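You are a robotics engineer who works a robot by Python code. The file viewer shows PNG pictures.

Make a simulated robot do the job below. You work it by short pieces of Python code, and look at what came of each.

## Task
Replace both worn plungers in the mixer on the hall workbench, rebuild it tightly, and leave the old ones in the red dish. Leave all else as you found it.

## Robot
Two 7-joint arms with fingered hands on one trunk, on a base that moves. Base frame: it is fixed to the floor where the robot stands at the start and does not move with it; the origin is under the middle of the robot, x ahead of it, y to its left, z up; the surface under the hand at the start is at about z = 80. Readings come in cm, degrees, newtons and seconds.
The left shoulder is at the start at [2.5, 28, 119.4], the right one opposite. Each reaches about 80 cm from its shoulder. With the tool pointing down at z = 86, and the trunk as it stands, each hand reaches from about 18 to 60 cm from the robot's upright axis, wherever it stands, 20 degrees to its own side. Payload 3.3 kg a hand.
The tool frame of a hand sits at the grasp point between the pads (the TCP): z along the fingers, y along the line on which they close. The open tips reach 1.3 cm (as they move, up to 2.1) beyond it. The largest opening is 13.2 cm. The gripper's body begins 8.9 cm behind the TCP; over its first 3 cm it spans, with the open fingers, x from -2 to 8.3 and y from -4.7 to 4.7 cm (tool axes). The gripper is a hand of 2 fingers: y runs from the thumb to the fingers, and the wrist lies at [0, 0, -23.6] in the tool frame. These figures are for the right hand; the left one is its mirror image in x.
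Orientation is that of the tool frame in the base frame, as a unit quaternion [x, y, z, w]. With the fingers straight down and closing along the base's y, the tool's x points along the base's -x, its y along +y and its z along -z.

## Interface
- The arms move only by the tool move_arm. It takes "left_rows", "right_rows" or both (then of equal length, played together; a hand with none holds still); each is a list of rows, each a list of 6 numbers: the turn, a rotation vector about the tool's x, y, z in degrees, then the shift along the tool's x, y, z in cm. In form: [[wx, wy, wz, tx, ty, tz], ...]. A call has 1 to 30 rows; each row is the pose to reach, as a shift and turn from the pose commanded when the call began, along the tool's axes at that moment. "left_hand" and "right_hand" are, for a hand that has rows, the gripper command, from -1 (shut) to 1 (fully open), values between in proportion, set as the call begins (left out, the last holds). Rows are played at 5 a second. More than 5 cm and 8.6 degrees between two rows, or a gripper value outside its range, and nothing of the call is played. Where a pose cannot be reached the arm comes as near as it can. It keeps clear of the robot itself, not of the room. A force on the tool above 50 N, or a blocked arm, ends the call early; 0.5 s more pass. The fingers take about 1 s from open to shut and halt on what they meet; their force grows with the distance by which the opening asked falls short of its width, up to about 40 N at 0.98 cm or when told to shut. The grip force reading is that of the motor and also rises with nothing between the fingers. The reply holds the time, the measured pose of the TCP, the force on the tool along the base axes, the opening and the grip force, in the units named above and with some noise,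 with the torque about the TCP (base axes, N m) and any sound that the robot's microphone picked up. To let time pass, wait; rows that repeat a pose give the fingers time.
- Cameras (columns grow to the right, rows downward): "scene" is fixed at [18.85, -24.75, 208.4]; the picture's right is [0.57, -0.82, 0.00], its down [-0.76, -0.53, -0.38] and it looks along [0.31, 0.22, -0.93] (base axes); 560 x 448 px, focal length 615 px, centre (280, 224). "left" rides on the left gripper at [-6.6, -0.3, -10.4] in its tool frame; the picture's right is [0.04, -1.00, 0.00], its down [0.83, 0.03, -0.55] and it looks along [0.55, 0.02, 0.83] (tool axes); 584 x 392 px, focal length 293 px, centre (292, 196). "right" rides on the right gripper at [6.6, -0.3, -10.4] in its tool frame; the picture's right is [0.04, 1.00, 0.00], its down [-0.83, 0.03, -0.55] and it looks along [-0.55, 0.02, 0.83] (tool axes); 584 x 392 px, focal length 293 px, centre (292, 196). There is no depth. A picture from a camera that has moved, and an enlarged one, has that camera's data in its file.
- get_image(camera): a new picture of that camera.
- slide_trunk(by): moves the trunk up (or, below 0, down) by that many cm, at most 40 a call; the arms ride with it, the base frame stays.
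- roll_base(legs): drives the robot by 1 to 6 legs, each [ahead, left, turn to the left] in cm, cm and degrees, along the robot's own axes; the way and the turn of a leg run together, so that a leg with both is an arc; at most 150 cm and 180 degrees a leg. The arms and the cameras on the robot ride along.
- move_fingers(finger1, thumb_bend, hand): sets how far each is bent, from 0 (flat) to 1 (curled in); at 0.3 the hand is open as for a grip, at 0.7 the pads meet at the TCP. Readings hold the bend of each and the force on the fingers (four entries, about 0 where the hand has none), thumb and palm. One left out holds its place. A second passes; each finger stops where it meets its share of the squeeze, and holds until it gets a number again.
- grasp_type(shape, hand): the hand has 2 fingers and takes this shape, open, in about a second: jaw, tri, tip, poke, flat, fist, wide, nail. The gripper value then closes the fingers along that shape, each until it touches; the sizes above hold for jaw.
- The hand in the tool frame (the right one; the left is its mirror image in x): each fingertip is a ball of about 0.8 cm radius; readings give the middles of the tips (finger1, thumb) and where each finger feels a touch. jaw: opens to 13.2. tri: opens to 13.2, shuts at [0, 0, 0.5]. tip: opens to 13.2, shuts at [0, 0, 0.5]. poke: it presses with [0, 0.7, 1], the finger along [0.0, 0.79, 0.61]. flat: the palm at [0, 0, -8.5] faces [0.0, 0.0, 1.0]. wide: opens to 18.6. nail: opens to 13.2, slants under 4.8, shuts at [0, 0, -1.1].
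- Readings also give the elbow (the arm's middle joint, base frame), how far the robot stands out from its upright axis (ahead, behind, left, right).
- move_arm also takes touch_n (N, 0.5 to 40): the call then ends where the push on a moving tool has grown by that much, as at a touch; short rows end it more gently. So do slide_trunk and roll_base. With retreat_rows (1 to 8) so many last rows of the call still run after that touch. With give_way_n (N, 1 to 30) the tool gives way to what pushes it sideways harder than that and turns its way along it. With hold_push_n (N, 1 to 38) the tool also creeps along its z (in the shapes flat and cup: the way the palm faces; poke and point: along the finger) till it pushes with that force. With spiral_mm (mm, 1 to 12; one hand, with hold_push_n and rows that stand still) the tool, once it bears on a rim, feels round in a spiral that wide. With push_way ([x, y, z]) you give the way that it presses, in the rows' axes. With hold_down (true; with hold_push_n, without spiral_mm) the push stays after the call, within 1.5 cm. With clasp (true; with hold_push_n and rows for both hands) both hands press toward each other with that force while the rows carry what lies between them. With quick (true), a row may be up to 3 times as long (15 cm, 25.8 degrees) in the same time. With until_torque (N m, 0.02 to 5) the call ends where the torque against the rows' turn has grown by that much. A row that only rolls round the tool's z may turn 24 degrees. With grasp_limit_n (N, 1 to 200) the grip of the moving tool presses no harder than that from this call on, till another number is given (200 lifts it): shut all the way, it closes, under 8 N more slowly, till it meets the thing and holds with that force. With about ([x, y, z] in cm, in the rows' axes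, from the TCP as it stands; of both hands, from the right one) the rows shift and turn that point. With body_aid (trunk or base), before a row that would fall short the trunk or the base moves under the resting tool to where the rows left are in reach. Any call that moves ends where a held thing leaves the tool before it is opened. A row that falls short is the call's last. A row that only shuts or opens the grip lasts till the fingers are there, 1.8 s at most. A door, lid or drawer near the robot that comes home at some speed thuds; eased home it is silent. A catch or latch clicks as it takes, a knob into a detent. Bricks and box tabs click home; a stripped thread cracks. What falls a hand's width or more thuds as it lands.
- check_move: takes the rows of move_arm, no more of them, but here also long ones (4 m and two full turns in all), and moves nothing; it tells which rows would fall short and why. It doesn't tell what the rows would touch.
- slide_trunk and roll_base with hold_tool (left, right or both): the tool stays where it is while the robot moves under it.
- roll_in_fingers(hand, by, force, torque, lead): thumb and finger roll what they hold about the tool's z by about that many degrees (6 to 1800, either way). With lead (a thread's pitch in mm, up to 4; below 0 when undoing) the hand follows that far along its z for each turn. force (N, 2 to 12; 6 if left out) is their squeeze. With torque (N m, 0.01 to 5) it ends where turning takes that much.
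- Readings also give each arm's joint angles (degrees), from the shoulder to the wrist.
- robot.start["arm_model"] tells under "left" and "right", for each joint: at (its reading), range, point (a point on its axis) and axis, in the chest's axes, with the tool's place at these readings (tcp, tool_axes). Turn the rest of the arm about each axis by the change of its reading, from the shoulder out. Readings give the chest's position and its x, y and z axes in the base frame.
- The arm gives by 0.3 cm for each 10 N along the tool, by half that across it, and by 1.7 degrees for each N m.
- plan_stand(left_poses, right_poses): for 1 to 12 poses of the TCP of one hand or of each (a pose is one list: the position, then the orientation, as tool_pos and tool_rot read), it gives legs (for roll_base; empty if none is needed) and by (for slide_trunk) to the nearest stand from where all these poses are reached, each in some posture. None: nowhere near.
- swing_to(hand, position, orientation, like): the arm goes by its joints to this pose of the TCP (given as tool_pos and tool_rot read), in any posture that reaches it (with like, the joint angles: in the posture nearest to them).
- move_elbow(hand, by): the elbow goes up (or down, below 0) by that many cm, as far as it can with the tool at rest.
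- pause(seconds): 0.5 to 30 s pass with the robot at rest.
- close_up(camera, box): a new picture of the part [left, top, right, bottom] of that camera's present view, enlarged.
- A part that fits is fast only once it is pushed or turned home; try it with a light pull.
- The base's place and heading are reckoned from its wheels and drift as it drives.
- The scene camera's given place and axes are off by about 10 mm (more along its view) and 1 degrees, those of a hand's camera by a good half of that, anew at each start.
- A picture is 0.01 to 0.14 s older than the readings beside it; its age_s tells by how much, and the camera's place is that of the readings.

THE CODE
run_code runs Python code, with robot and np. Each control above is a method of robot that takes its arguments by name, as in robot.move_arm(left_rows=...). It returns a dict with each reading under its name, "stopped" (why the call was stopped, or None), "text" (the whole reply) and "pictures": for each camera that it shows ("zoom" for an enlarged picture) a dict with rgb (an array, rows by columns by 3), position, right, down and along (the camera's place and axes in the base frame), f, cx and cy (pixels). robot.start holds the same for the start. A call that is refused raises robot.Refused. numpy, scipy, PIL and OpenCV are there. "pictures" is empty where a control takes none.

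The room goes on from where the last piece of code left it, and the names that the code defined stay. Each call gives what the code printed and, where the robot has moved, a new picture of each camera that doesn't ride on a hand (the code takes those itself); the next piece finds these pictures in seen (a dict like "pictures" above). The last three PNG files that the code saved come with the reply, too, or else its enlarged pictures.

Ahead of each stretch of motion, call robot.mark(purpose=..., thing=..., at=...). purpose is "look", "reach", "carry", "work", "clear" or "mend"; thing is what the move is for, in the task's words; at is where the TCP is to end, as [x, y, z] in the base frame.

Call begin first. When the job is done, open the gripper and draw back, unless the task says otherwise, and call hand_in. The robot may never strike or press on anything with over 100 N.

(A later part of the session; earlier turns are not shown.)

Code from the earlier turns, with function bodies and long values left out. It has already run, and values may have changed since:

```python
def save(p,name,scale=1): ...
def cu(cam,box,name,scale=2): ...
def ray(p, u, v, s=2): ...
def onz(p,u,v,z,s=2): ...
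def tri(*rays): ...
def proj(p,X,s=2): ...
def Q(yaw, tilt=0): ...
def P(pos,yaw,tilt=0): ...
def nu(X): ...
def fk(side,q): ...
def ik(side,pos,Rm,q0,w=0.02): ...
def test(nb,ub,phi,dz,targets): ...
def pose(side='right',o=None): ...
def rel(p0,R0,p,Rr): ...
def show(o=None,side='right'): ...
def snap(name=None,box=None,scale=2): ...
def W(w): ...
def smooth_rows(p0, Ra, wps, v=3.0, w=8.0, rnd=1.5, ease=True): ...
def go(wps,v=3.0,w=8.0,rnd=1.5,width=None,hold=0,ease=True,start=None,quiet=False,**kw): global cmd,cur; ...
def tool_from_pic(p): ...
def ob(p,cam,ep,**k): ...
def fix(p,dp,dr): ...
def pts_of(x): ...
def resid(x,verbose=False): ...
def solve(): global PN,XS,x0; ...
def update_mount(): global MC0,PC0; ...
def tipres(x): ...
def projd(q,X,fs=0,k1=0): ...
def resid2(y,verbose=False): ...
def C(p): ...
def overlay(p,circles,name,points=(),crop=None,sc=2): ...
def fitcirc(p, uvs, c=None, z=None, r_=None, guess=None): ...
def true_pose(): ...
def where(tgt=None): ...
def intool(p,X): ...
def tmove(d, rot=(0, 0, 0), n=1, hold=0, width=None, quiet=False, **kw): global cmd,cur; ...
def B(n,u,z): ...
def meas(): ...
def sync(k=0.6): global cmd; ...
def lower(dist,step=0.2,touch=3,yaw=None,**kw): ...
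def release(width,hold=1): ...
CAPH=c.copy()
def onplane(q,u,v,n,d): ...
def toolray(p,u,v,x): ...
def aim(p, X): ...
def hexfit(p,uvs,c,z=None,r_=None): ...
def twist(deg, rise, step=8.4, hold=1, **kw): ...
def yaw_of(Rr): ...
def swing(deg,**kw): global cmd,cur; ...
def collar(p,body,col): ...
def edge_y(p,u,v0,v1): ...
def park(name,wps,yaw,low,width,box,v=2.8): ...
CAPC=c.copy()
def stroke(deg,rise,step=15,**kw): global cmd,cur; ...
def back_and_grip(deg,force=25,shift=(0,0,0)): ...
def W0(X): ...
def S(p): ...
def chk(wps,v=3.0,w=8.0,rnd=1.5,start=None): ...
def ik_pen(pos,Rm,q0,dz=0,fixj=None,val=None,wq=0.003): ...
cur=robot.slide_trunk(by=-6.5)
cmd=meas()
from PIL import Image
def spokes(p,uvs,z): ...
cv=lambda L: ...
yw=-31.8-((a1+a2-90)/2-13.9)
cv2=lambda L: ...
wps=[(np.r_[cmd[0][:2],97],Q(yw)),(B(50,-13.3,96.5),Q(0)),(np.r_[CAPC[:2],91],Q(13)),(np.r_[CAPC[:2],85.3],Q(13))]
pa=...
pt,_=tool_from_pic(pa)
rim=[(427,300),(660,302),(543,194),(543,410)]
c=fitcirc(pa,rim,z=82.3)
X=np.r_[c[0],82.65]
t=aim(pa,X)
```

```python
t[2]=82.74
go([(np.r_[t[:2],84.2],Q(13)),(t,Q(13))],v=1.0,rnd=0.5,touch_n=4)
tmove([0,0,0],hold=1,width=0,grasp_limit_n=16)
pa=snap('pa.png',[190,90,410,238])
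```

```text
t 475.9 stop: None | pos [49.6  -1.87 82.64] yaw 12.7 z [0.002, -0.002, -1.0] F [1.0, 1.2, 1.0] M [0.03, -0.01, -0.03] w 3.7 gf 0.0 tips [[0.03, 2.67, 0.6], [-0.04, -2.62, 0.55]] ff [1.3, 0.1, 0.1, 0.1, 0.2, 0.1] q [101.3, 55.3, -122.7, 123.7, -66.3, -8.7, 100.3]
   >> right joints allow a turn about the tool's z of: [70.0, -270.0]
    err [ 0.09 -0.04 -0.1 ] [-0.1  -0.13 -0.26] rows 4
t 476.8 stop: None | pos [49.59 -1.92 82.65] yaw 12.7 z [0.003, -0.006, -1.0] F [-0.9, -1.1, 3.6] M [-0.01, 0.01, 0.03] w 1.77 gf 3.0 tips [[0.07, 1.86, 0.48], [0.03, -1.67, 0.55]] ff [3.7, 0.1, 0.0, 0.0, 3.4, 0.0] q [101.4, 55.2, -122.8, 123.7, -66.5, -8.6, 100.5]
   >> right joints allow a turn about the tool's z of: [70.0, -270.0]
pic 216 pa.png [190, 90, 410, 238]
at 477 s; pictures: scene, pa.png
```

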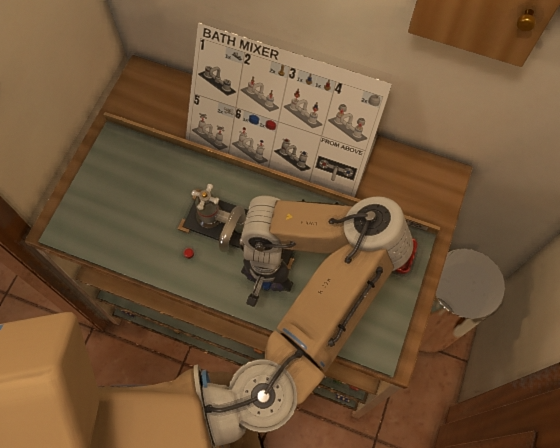

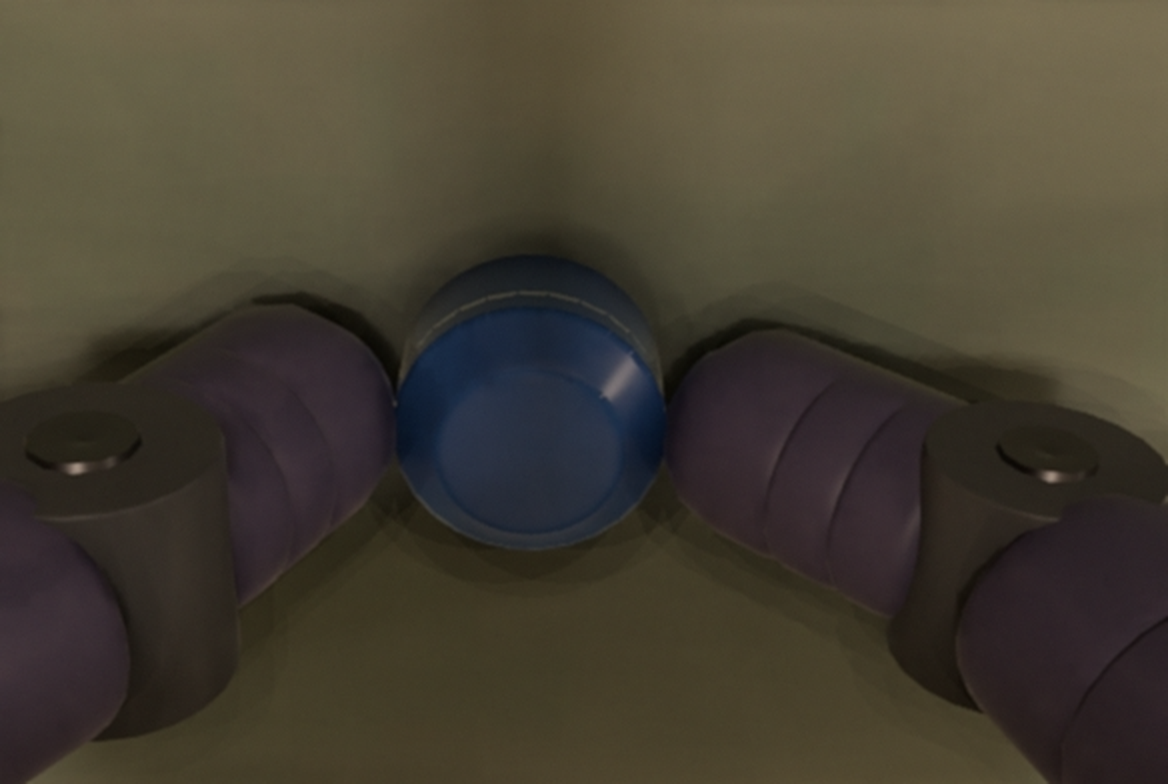

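```python
pt,_=tool_from_pic(pa); print(pt,cmd[0])
rim=[(395,425),(666,430),(530,306),(530,550)]
c=fitcirc(pa,rim,z=82.3); c_=fitcirc(pa,rim,r_=1.04); cin=intool(pa,np.r_[c_[0],c_[1]]); print(cin,intool(pa,np.r_[c[0],82.3]))
ywc=-32
off=Q(ywc).apply(cin); print(off)
T=np.r_[np.array([58.90,2.48])-off[:2],95.7]
wps=[(cmd[0]+[0,0,8],Q(13)),(B(50,-13,97),Q(-10)),(np.r_[T[:2],97.2],Q(ywc)),(T,Q(ywc))]
if chk(wps,v=2.5,w=8,rnd=1.5):
    robot.mark(purpose="carry",thing="blue cap",at=[float(T[0]),float(T[1]),94.4])
    go(wps,v=2.5,w=8,rnd=1.5)
    pa=snap('pa.png',[190,90,410,238])
```

```text
[49.49 -2.03 82.77] [49.51 -1.83 82.74]
circle [49.52 -2.  ] z 82.30 r 1.05 res [-0.01, -0.01, 0.01, 0.01]
circle [49.49 -2.  ] z 82.36 r 1.04 res [-0.01, -0.01, 0.01, 0.01]
[-0.01  0.03  0.41] [-0.04  0.03  0.47]
[ 0.02  0.02 -0.41]
11 every row is in reach
t 479.4 stop: None | pos [58.86  2.19 95.51] yaw -31.9 z [-0.001, -0.004, -1.0] F [0.5, 0.2, -0.6] M [0.03, 0.01, 0.02] w 1.67 gf 15.9 tips [[-0.03, 1.66, 0.45], [-0.08, -1.52, 0.38]] ff [14.5, 0.0, 0.0, 0.0, 14.5, 0.0] q [125.4, 48.4, -128.5, 101.5, -74.2, 19.0, 128.3]
   >> right joints allow a turn about the tool's z of: [40.0, -300.0]
    err [-0.02 -0.27 -0.19] [-0.22  0.06  0.09] rows 11
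pic 217 pa.png [190, 90, 410, 238]
at 479 s; pictures: scene, pa.png
```

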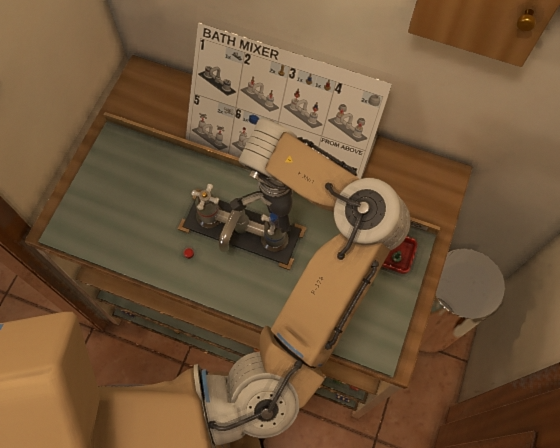

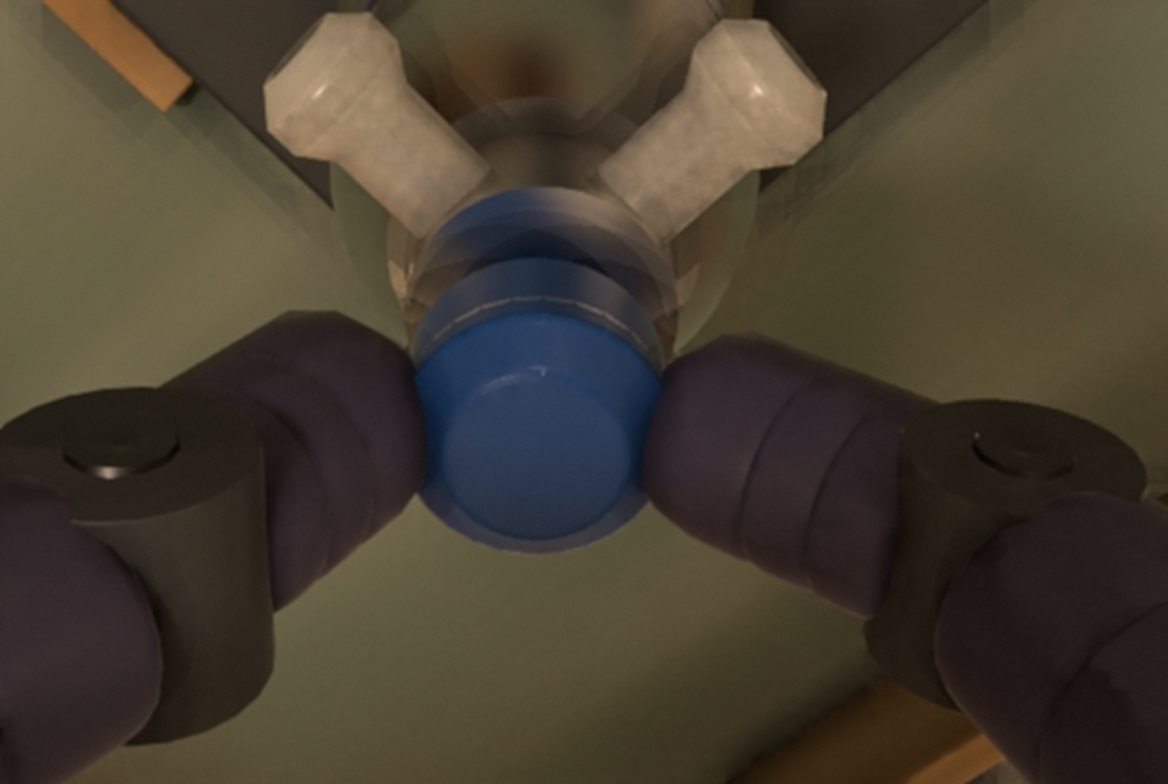

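```python
pt,_=tool_from_pic(pa); print(pt,cmd[0])
im=Image.fromarray(pa['rgb']).crop((180,70,360,290)).resize((900,1100),Image.LANCZOS); Image.fromarray(np.clip(np.array(im)*1.7,0,255).astype(np.uint8)).save('z2.png')
hub=[(404,300),(415,265),(440,224),(490,194),(540,187),(600,198),(650,232),(672,280),(678,320)]
fitcirc(pa,hub,z=93.03); fitcirc(pa,hub,r_=1.195)
rim=[(540,313),(537,553),(420,368),(660,375),(425,500),(648,503)]
fitcirc(pa,rim,r_=1.04);fitcirc(pa,rim,z=pt[2]-0.38)
fitcirc(pa,[(443,455),(630,455),(540,372),(537,540)],z=pt[2]-0.13)
```

```text
[59.    2.22 95.47] [58.88  2.46 95.7 ]
circle [59.03  2.32] z 93.03 r 1.19 res [0.0, -0.01, 0.01, 0.0, -0.01, -0.0, 0.02, -0.01, 0.0]
circle [59.06  2.3 ] z 92.95 r 1.20 res [0.0, -0.01, 0.01, 0.0, -0.01, -0.0, 0.02, -0.01, 0.0]
circle [59.06  2.28] z 95.09 r 1.04 res [-0.01, 0.0, 0.01, 0.01, -0.0, -0.01]
circle [59.06  2.28] z 95.09 r 1.04 res [-0.01, 0.0, 0.01, 0.01, -0.0, -0.01]
circle [59.09  2.26] z 95.34 r 0.71 res [-0.01, -0.01, 0.01, 0.01]
at 479 s; pictures: z2.png
```

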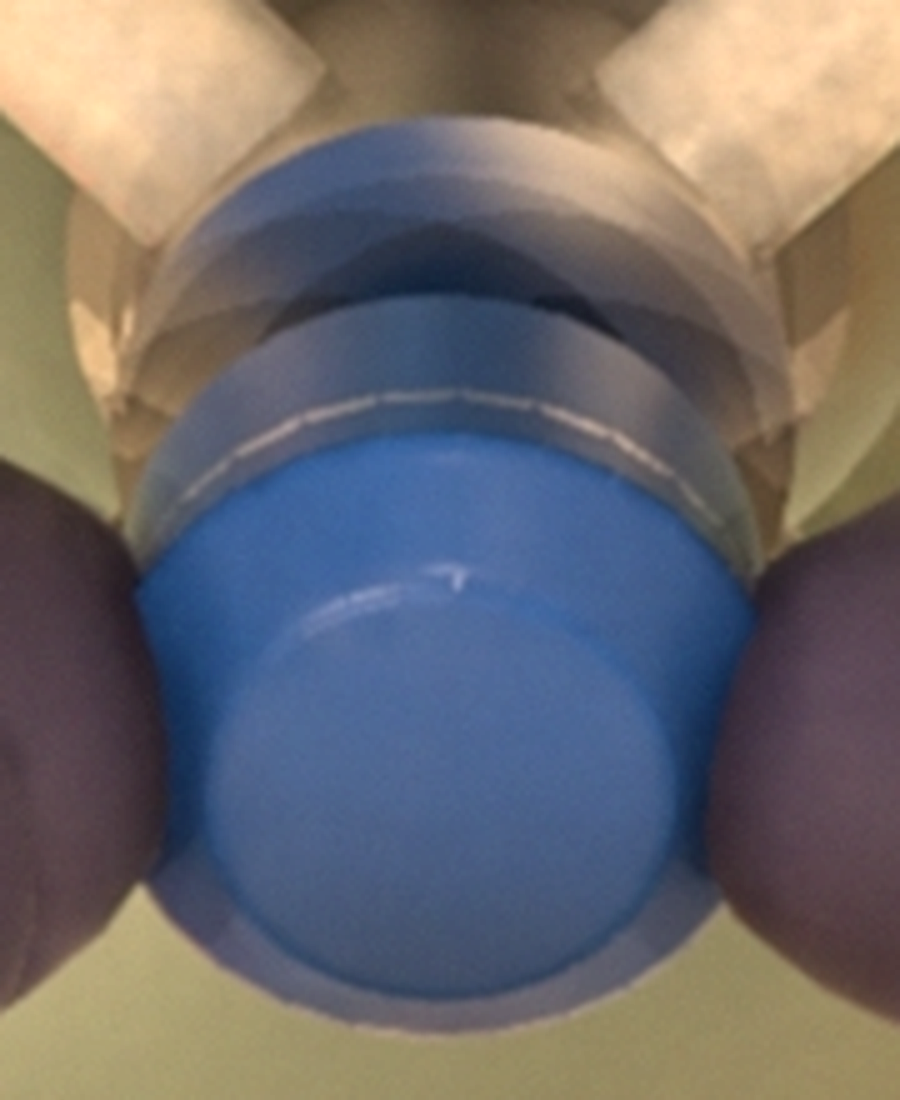

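```python
t=cmd[0]+np.r_[-0.02,0.04,0]
go([(t+[0,0,-0.1],Q(ywc)),(np.r_[t[:2],94.1],Q(ywc))],v=0.2,rnd=0.05,ease=False,touch_n=6)
print(cur['text'])
pb=snap('pb.png',[190,90,410,238])
```

```text
t 481.7 stop: stopped in row 9 (right hand): the force on the tool changed by as much as was asked; the commanded pose now lies on the row's line, as far along as the tool got | pos [58.93  2.5  94.51] yaw -31.7 z [0.002, 0.001, -1.0] F [-0.5, 0.4, 1.8] M [-0.03, -0.03, 0.0] w 1.68 gf 15.8 tips [[-0.04, 1.53, 0.52], [-0.08, -1.52, 0.38]] ff [14.9, 0.1, 0.1, 0.1, 15.1, 0.1] q [123.7, 48.6, -128.4, 101.5, -73.1, 17.6, 128.5]
   >> right joints allow a turn about the tool's z of: [40.0, -300.0]
   >> stopped in row 9 (right hand): the force on the tool changed by as much as was asked; the commanded pose now lies on the row's line, as far along as the tool got
    err [0.07 0.   0.41] [ 0.08 -0.14  0.31] rows 9
t: 481.7
left_tool_pos: [6.77, 36.89, 117.85]
left_tool_rot: [-0.408, 0.913, 0.0, 0.0]
left_contact_force: [-0.2, 0.8, -0.3]
left_moment: [-0.02, 0.0, -0.02]
left_gripper_width: 13.19
left_grip_force: 0.0
left_shape: jaw
left_bend: [0.3, 0.3]
left_finger forces: [0.0, 0.0, 0.0, 0.1, 0.0, 0.0]
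left_fingertips: [[0.01, 7.5, 0.5], [0.05, -7.48, 0.42]]
left_joint angles: [157.4, 27.2, -114.2, 109.1, -83.3, 56.8, -107.8]
left_elbow: [-15.41, 35.97, 144.3]
right_tool_pos: [58.93, 2.5, 94.51]
right_tool_rot: [0.273, 0.962, 0.001, 0.001]
right_contact_force: [-0.5, 0.4, 1.8]
right_moment: [-0.03, -0.03, 0.0]
right_gripper_width: 1.68
right_grip_force: 15.8
right_shape: tip
right_bend: [0.65, 0.66]
right_finger forces: [14.9, 0.1, 0.1, 0.1, 15.1, 0.1]
right_fingertips: [[-0.04, 1.53, 0.52], [-0.08, -1.52, 0.38]]
right_touch: [[0.02, 1.21, 0.34], [-0.03, -0.91, 0.36]]
right_joint angles: [123.7, 48.6, -128.4, 101.5, -73.1, 17.6, 128.5]
right_elbow: [54.32, -17.47, 129.78]
right joints allow a turn about the tool's z of: [40.0, -300.0]
trunk travel left (down, up): [-48.1, 28.0]
robot x, y, heading: [3.76, -0.86, 48.1]
stands out: [44.8, 29.2, 45.6, 56.0]
chest position: [4.68, -0.29, 120.03]
chest axes: [[0.6664, 0.7451, -0.0273], [-0.7454, 0.6666, 0.0006], [0.0186, 0.0199, 0.9996]]
stopped in row 9 (right hand): the force on the tool changed by as much as was asked; the commanded pose now lies on the row's line, as far along as the tool got
pic 218 pb.png [190, 90, 410, 238]
at 482 s; pictures: scene, pb.png
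```

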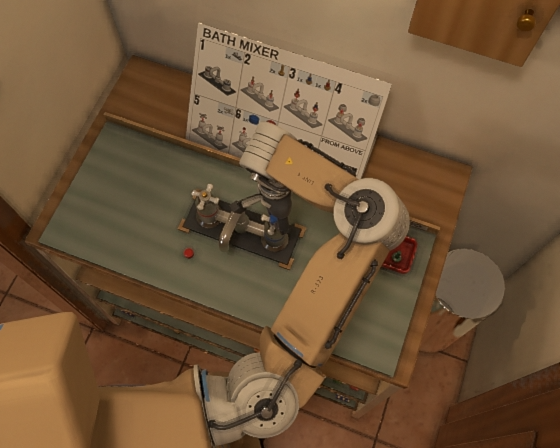

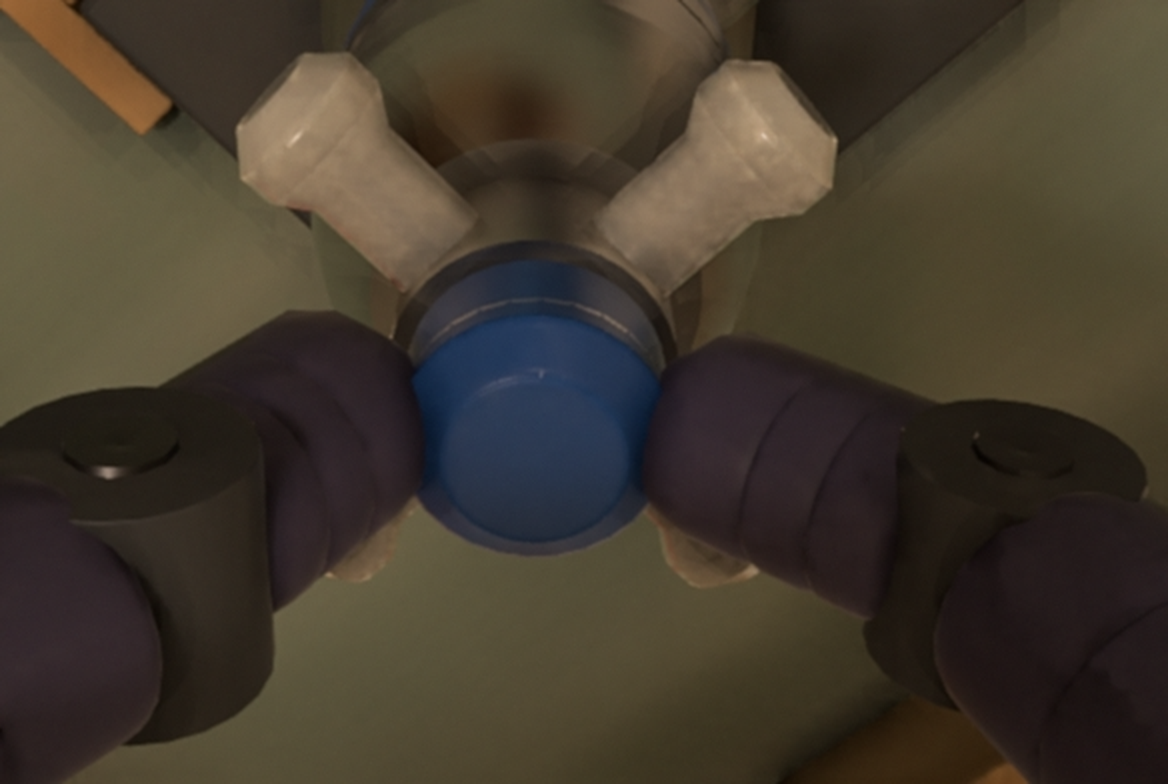

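```python
robot.mark(purpose="work",thing="blue cap",at=[58.9,2.5,94.3])
r=robot.move_arm(right_rows=[[0,0,0,0,0,0]]*8,hold_push_n=15)
print('\n'.join(l for l in r['text'].split('\n') if not l.startswith('left')))
cur=r
pb=snap('pb.png',[190,90,410,238])
```

```text
t: 483.6
right_tool_pos: [58.82, 2.41, 94.03]
right_tool_rot: [0.274, 0.962, 0.001, 0.002]
right_contact_force: [0.9, -1.7, 13.4]
right_mean force: [0.83, -1.56, 11.35]
right_moment: [-0.01, 0.0, -0.04]
right_gripper_width: 1.74
right_grip_force: 15.9
right_shape: tip
right_bend: [0.66, 0.66]
right_finger forces: [17.7, 0.0, 0.1, 0.0, 17.6, 0.1]
right_fingertips: [[0.01, 1.58, 0.36], [-0.08, -1.52, 0.38]]
right_touch: [[0.09, 1.15, 0.45], [-0.07, -0.86, 0.4]]
right_joint angles: [123.0, 48.6, -128.3, 101.4, -72.7, 17.0, 128.6]
right_elbow: [54.33, -17.72, 129.54]
right joints allow a turn about the tool's z of: [40.0, -300.0]
trunk travel left (down, up): [-48.1, 28.0]
robot x, y, heading: [3.76, -0.86, 48.1]
stands out: [44.8, 29.2, 45.7, 56.0]
chest position: [4.54, -0.36, 120.01]
chest axes: [[0.6664, 0.7451, -0.0263], [-0.7454, 0.6667, 0.0001], [0.0176, 0.0196, 0.9997]]
heard: snap
pic 219 pb.png [190, 90, 410, 238]
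at 484 s; pictures: scene, pb.png
```

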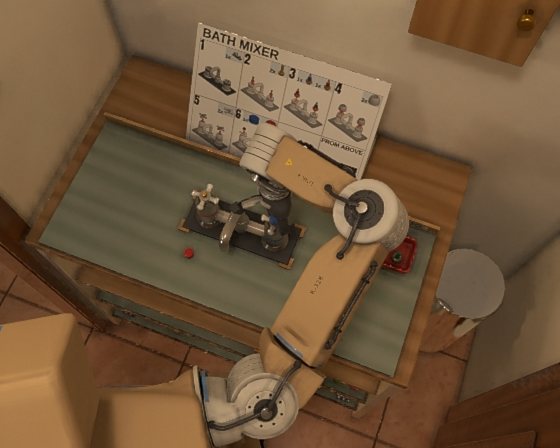

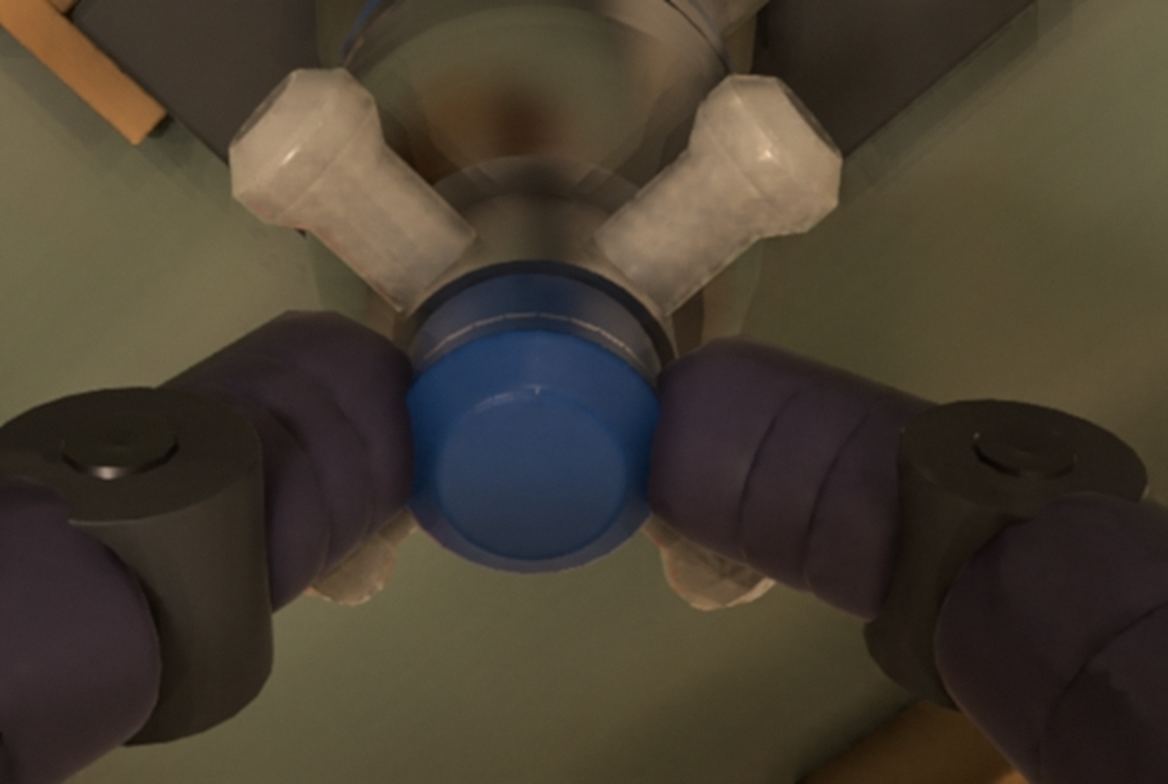

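```python
def brief(r):
    print(r['t'],r['stopped'],r['right_tool_pos'],r['right_contact_force'],r.get('right_mean force'),r['right_gripper_width'],r['right_grip_force'],[l for l in r['text'].split('\n') if 'heard' in l])
r=robot.move_arm(right_rows=[[0,0,0,0,0,-0.2]]+[[0,0,0,0,0,-0.4]]*3)
brief(r); cur=r
```

```text
484.7 None [58.82, 2.41, 94.08] [2.2, -0.7, 6.2] [1.1, -0.31, 6.02] 1.74 16.7 []
at 485 s; pictures: scene
```

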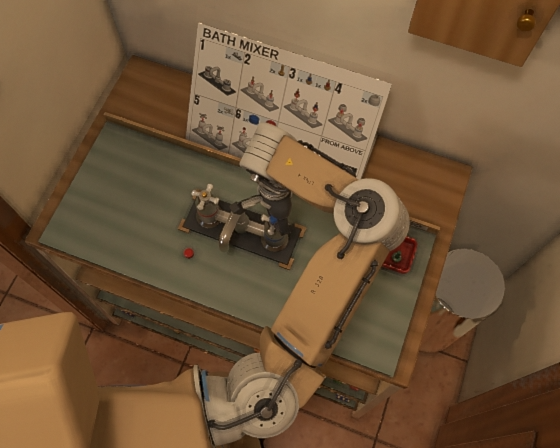

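```python
r=robot.move_arm(right_rows=[[0,0,0,0,0,-0.22]]+[[0,0,0,0,0,-0.43]]*3)
brief(r); cur=r
pb=snap('pb.png',[190,90,410,238])
```

```text
485.6 None [58.9, 2.33, 94.15] [-1.0, 0.2, -2.8] [-0.38, 0.93, -2.35] 1.71 15.9 []
pic 220 pb.png [190, 90, 410, 238]
at 486 s; pictures: scene, pb.png
```

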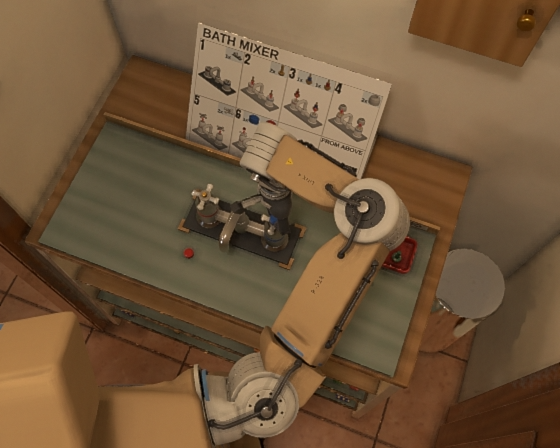

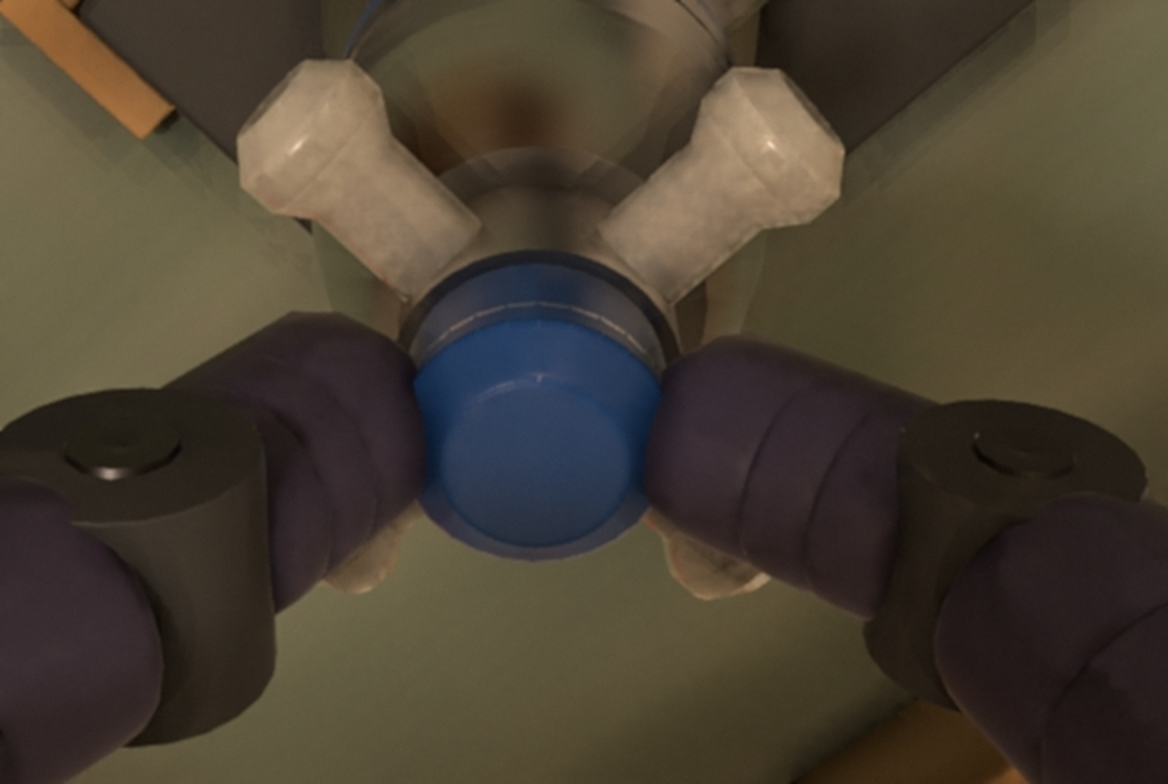

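```python
cmd=(np.array([58.87,2.47,94.3]),Q(-32))
robot.mark(purpose="clear",thing="blue cap",at=[58.9,2.45,99.3])
release(3.7)
wps=[(np.r_[cmd[0][:2],99.5],Q(-32)),(B(52,-2,100),Q(-5)),(B(48.8,5,98),Q(10)),(np.r_[CAPH[:2],91],Q(13)),(np.r_[CAPH[:2],85.3],Q(13))]
if chk(wps,v=3,w=8,rnd=1.5):
    robot.mark(purpose="reach",thing="red cap",at=[float(CAPH[0]),float(CAPH[1]),82.7])
    go(wps,v=3,w=8,rnd=1.5)
    pa=snap('pa.png',[190,90,410,238])
```

```text
t 486.8 stop: None | pos [58.9   2.34 94.36] yaw -31.7 z [0.002, 0.001, -1.0] F [0.4, 0.0, 1.5] M [-0.04, 0.01, -0.03] w 3.84 gf 0.0 tips [[-0.01, 2.61, 0.5], [0.0, -2.7, 0.51]] ff [0.1, 0.0, 0.0, 0.0, 0.0, 0.0] q [123.5, 48.7, -128.0, 101.5, -73.3, 17.3, 128.5]
   >> right joints allow a turn about the tool's z of: [40.0, -300.0]
13 every row is in reach
t 490.5 stop: None | pos [45.71 15.93 85.45] yaw 12.7 z [0.002, -0.004, -1.0] F [0.2, -0.6, 1.0] M [0.01, 0.01, -0.01] w 3.84 gf 0.1 tips [[-0.01, 2.61, 0.5], [0.0, -2.7, 0.51]] ff [0.0, 0.0, 0.1, 0.0, 0.1, 0.1] q [106.3, 18.2, -124.7, 96.6, -59.0, 10.7, 112.3]
   >> right joints allow a turn about the tool's z of: [70.0, -290.0]
    err [-0.11 -0.21  0.15] [-0.21 -0.14 -0.26] rows 13
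pic 221 pa.png [190, 90, 410, 238]
at 491 s; pictures: scene, pa.png
```

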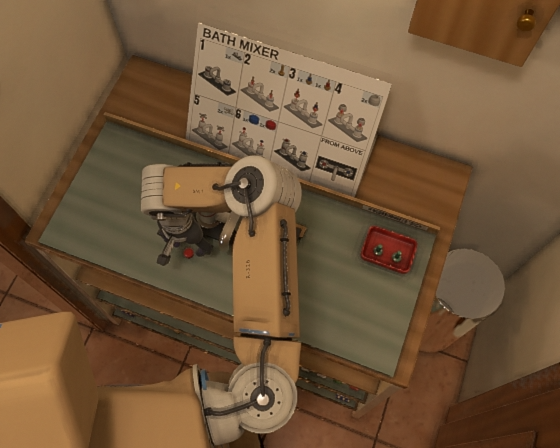

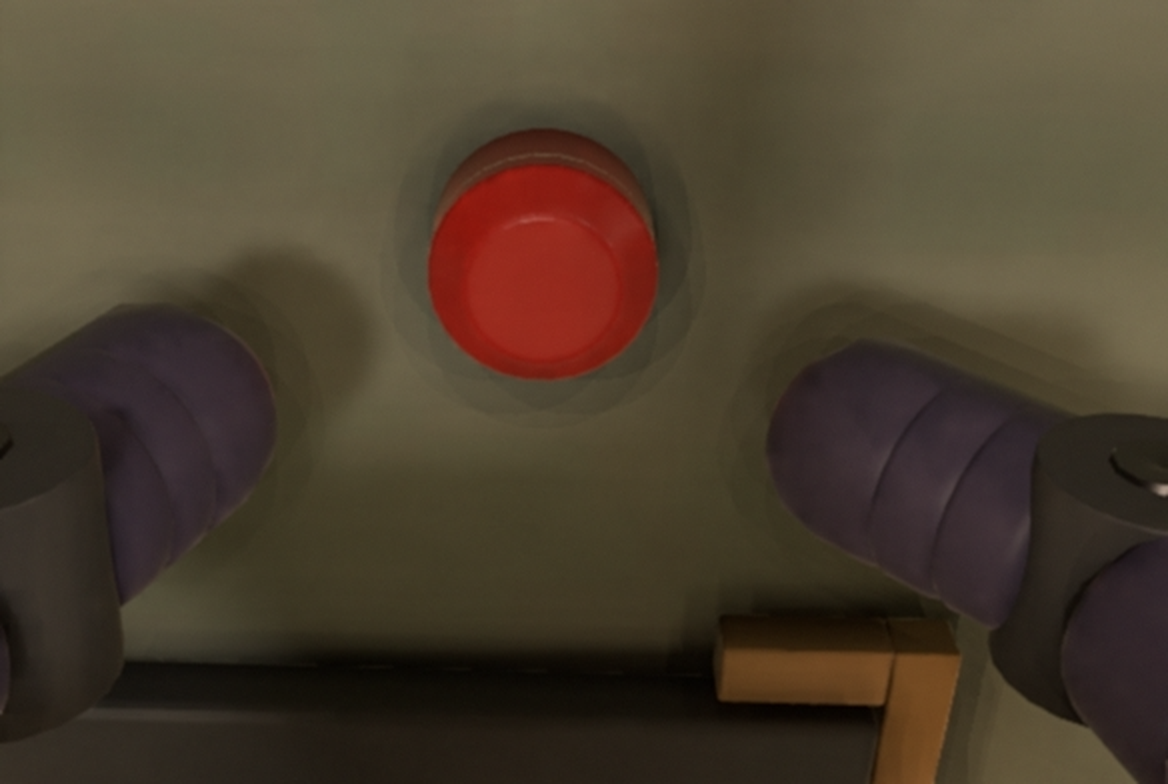

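```python
pt,_=tool_from_pic(pa); print(pt,cmd[0])
rim=[(429,270),(658,272),(543,164),(543,380)]
c=fitcirc(pa,rim,z=82.3); c_=fitcirc(pa,rim,r_=1.04)
X=np.r_[(c[0]+c_[0])/2,82.66+(c_[1]-82.3)/2]; t=aim(pa,X); print(t,intool(pa,X))
t[:2]+=np.array([0.0,-0.04])
go([(np.r_[t[:2],84.1],Q(13)),(t,Q(13))],v=1.0,rnd=0.5,touch_n=4)
tmove([0,0,0],hold=1,width=0,grasp_limit_n=16)
pa=snap('pa.png',[190,90,410,238])
```

```text
[45.89 15.94 85.38] [45.82 16.14 85.3 ]
circle [45.74 16.02] z 82.30 r 1.03 res [-0.0, -0.0, 0.0, 0.0]
circle [45.78 16.03] z 82.19 r 1.04 res [-0.0, -0.0, 0.0, 0.0]
[45.68 16.24 82.52] [0.11 0.13 2.78]
t 492.0 stop: None | pos [45.61 15.97 82.59] yaw 12.7 z [0.003, -0.006, -1.0] F [0.9, -0.1, 0.1] M [0.05, 0.05, -0.02] w 3.84 gf 0.0 tips [[-0.01, 2.61, 0.5], [0.0, -2.7, 0.51]] ff [0.1, 0.1, 0.0, 0.0, 0.1, 0.1] q [103.5, 16.7, -127.4, 94.6, -55.7, 8.9, 112.1]
   >> right joints allow a turn about the tool's z of: [70.0, -290.0]
    err [-0.07 -0.23  0.07] [-0.33 -0.15 -0.26] rows 4
t 493.7 stop: None | pos [45.61 15.96 82.6 ] yaw 12.7 z [0.002, -0.004, -1.0] F [-0.5, 0.7, 0.5] M [-0.02, -0.02, 0.02] w 1.89 gf 15.7 tips [[-0.04, 1.82, 0.32], [0.01, -1.38, 0.44]] ff [14.1, 0.1, 0.1, 0.0, 14.1, 0.1] q [103.5, 16.8, -127.4, 94.6, -55.7, 8.8, 112.1]
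   >> right joints allow a turn about the tool's z of: [70.0, -290.0]
pic 222 pa.png [190, 90, 410, 238]
at 494 s; pictures: scene, pa.png
```

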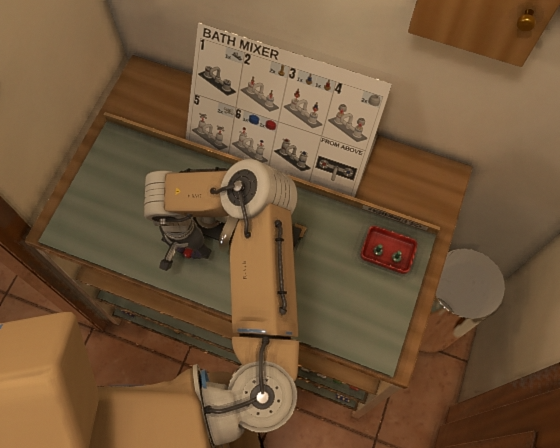

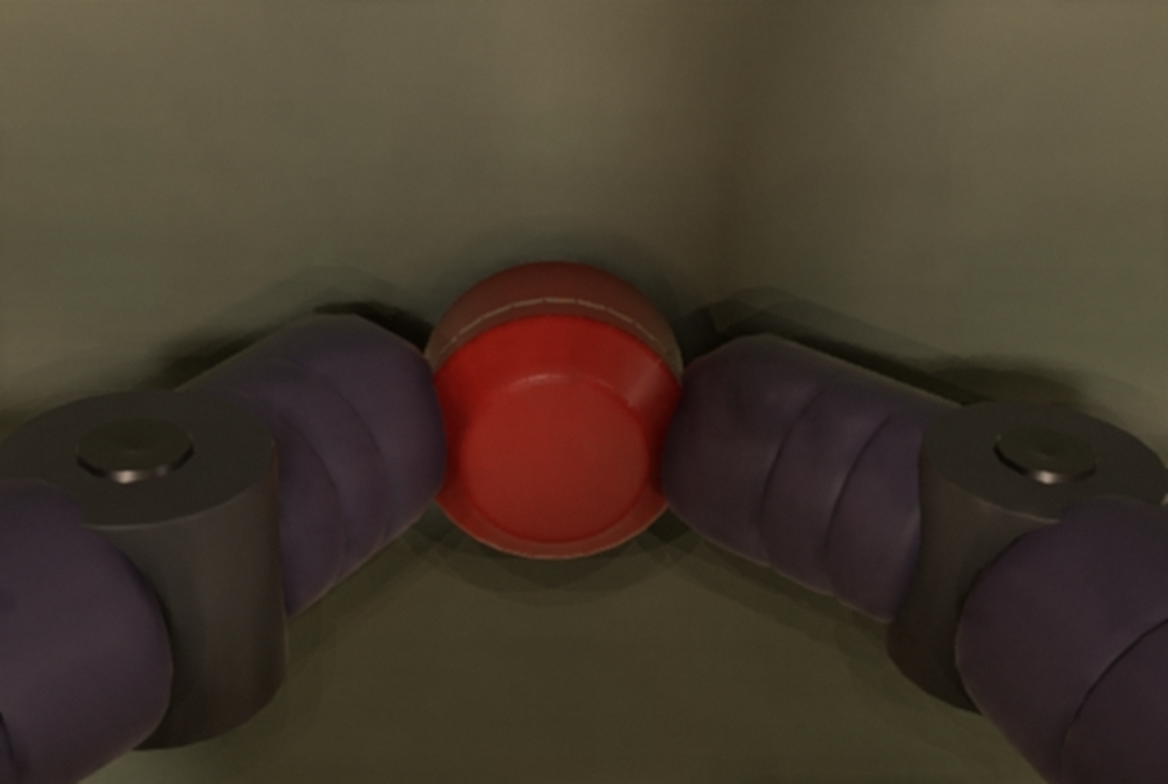

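```python
pt,_=tool_from_pic(pa); print(pt,cmd[0])
rim=[(555,315),(553,559),(435,373),(679,380),(438,500),(665,507)]
c_=fitcirc(pa,rim,r_=1.04); cin=intool(pa,np.r_[c_[0],c_[1]]); print(cin)
sync(0.8)
off=Q(ywc).apply(cin); print(off)
T=np.r_[np.array([55.27,17.57])-off[:2],95.6]
wps=[(cmd[0]+[0,0,8],Q(13)),(B(50,6,97),Q(-10)),(np.r_[T[:2],97.2],Q(ywc)),(T,Q(ywc))]
if chk(wps,v=2.5,w=8,rnd=1.5):
    robot.mark(purpose="carry",thing="red cap",at=[float(T[0]),float(T[1]),94.4])
    go(wps,v=2.5,w=8,rnd=1.5)
    pa=snap('pa.png',[190,90,410,238])
```

```text
[45.67 16.04 82.58] [45.68 16.2  82.52]
circle [45.61 16.24] z 82.32 r 1.04 res [-0.01, 0.01, 0.01, 0.01, -0.01, -0.01]
[0.01 0.21 0.27]
[ 0.1   0.19 -0.27]
11 every row is in reach
t 496.4 stop: None | pos [55.25 17.34 95.55] yaw -31.9 z [-0.002, 0.001, -1.0] F [-0.4, -0.4, 0.3] M [0.02, -0.03, -0.02] w 1.87 gf 16.0 tips [[-0.04, 1.82, 0.32], [0.01, -1.38, 0.44]] ff [14.1, 0.1, 0.1, 0.1, 14.0, 0.0] q [115.0, 19.9, -123.2, 74.5, -71.9, 27.7, 132.8]
   >> right joints allow a turn about the tool's z of: [40.0, -310.0]
    err [ 0.08 -0.04 -0.05] [0.03 0.11 0.06] rows 11
pic 224 pa.png [190, 90, 410, 238]
at 496 s; pictures: scene, pa.png
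```

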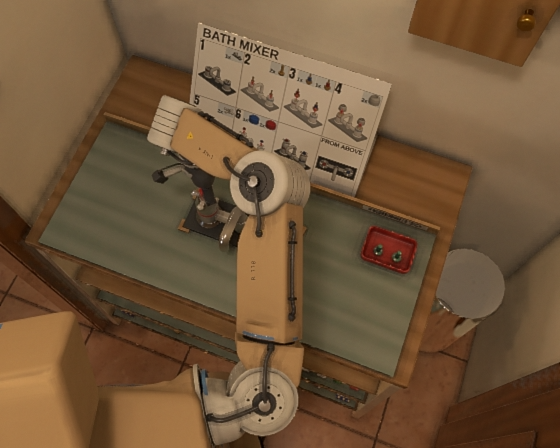

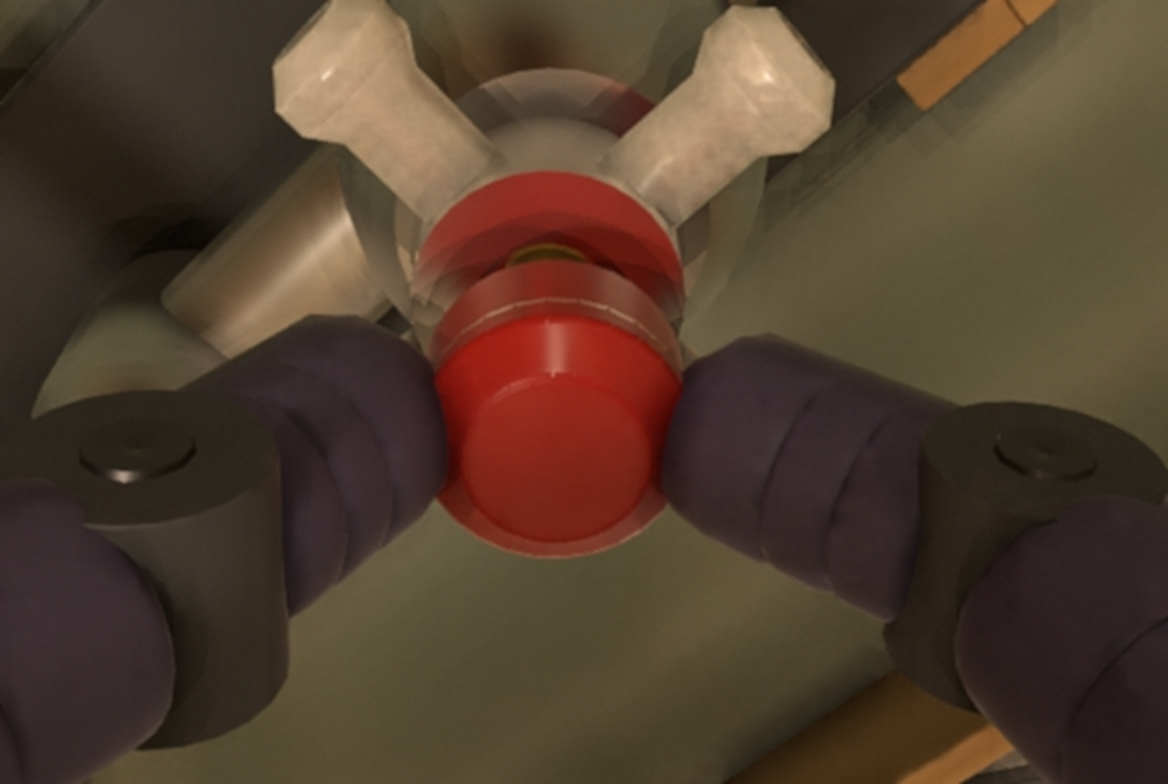

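```python
pt,_=tool_from_pic(pa); print(pt,cmd[0])
hub=[(411,290),(420,253),(445,211),(495,179),(550,171),(605,181),(650,211),(675,248),(684,290)]
h1=fitcirc(pa,hub,z=93.03); h2=fitcirc(pa,hub,r_=1.195)
rim=[(555,316),(555,559),(435,373),(679,380),(438,500),(665,507)]
c1=fitcirc(pa,rim,r_=1.04);c2=fitcirc(pa,rim,z=pt[2]-0.34)
dxy=(h1[0]+h2[0])/2-(c1[0]+c2[0])/2; print(dxy)
```

```text
[55.27 17.39 95.62] [55.17 17.38 95.6 ]
circle [55.27 17.59] z 93.03 r 1.19 res [0.0, -0.01, 0.01, 0.0, -0.01, -0.0, 0.0, 0.0, -0.0]
circle [55.27 17.59] z 93.02 r 1.20 res [-0.0, -0.01, 0.01, 0.0, -0.01, -0.0, 0.0, 0.0, -0.0]
circle [55.38 17.58] z 95.34 r 1.04 res [-0.01, 0.01, 0.01, 0.01, -0.01, -0.01]
circle [55.41 17.56] z 95.28 r 1.05 res [-0.01, 0.01, 0.01, 0.01, -0.01, -0.01]
[-0.12  0.02]
at 496 s; pictures: none, as the robot has not moved
```

```python
t=cmd[0]+np.r_[-0.10,0.01,0]
go([(t+[0,0,-0.1],Q(ywc)),(np.r_[t[:2],93.9],Q(ywc))],v=0.2,rnd=0.05,ease=False,touch_n=6)
pb=snap('pb.png',[190,90,410,238])
zc=cur['right_tool_pos'][2]
if zc<94.62:
    robot.mark(purpose="work",thing="red cap",at=[55.2,17.4,94.1])
    r=robot.move_arm(right_rows=[[0,0,0,0,0,0]]*8,hold_push_n=15); brief(r); cur=r
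    pc=snap('pc.png',[190,90,410,238])
```

```text
t 498.8 stop: stopped in row 9 (right hand): the force on the tool changed by as much as was asked; the commanded pose now lies on the row's line, as far along as the tool got | pos [55.14 17.51 94.42] yaw -31.9 z [-0.001, 0.004, -1.0] F [-0.3, 0.9, 2.4] M [0.01, 0.0, -0.01] w 1.83 gf 16.3 tips [[-0.04, 1.82, 0.32], [0.01, -1.38, 0.44]] ff [14.3, 0.0, 0.0, 0.0, 15.4, 0.0] q [113.4, 20.1, -122.9, 74.6, -71.1, 26.2, 133.1]
   >> right joints allow a turn about the tool's z of: [40.0, -320.0]
   >> stopped in row 9 (right hand): the force on the tool changed by as much as was asked; the commanded pose now lies on the row's line, as far along as the tool got
    err [0.07 0.12 0.52] [0.25 0.05 0.06] rows 9
pic 225 pb.png [190, 90, 410, 238]
500.6 None [55.07, 17.46, 94.07] [-0.1, -2.6, 15.2] [-0.47, -1.48, 11.57] 1.9 16.0 ['heard: snap']
pic 226 pc.png [190, 90, 410, 238]
at 501 s; pictures: scene, pb.png, pc.png
```

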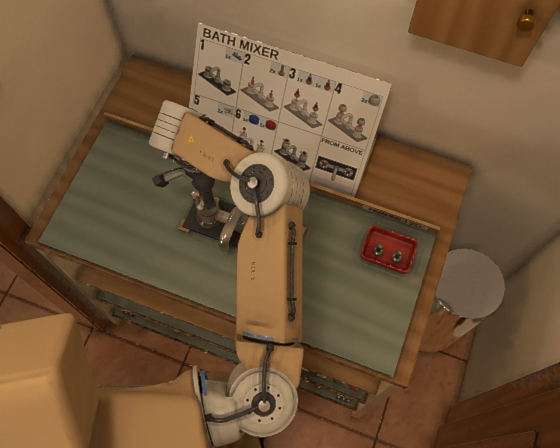

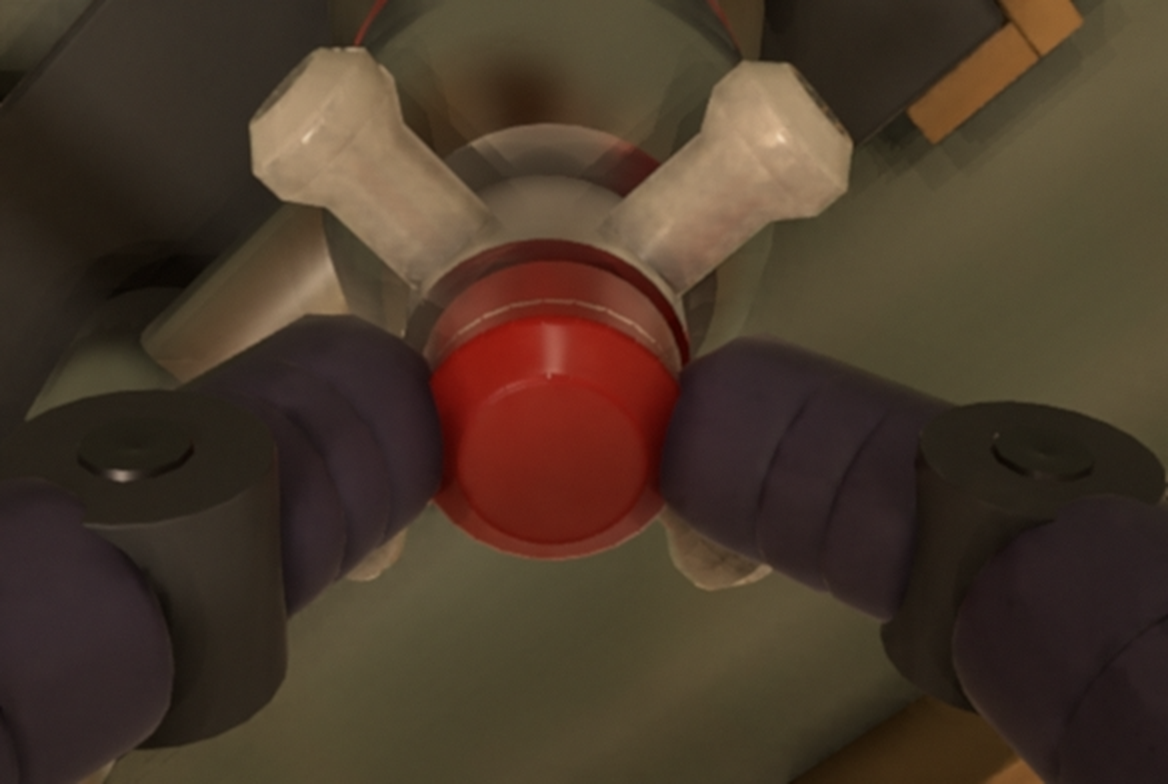

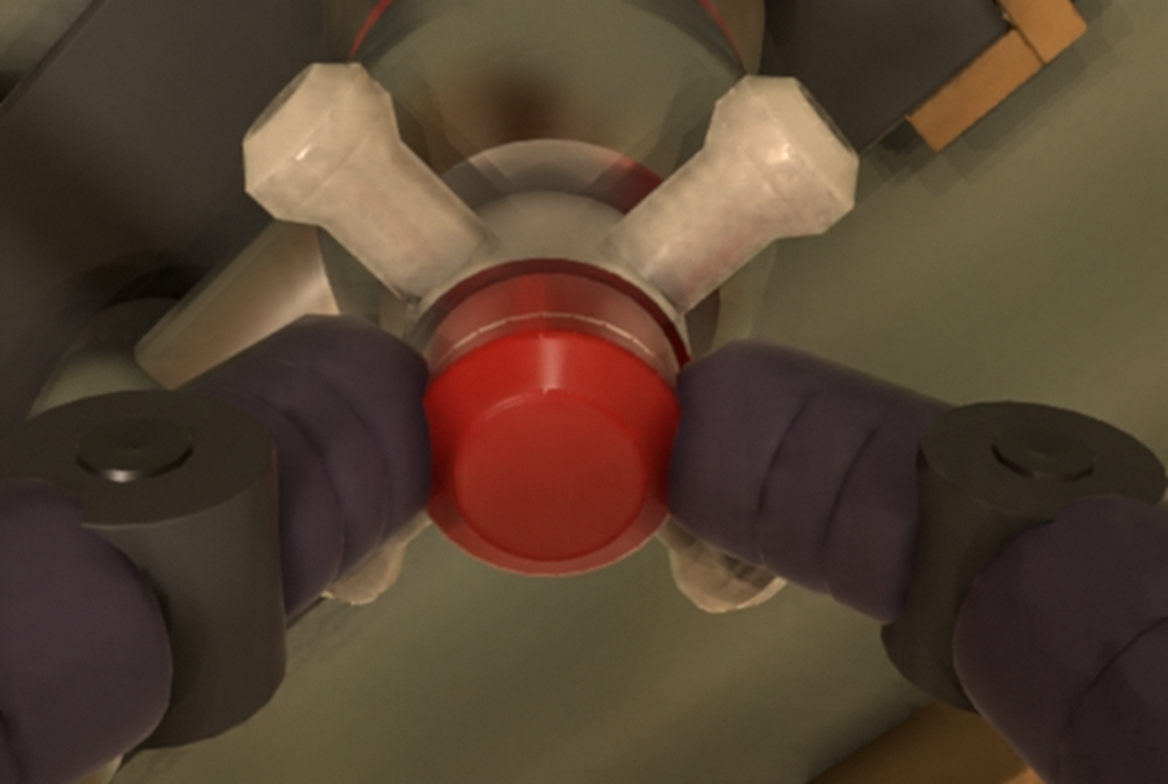

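```python
r=robot.move_arm(right_rows=[[0,0,0,0,0,-0.3],[0,0,0,0,0,-0.6],[0,0,0,0,0,-0.78]]+[[0,0,0,0,0,-0.86]]*3)
brief(r); cur=r
pb=snap('pb.png',[190,90,410,238])
```

```text
501.8 None [55.15, 17.35, 94.29] [-0.1, 1.2, -3.2] [0.39, 1.43, -3.05] 1.81 15.8 []
pic 227 pb.png [190, 90, 410, 238]
at 502 s; pictures: scene, pb.png
```

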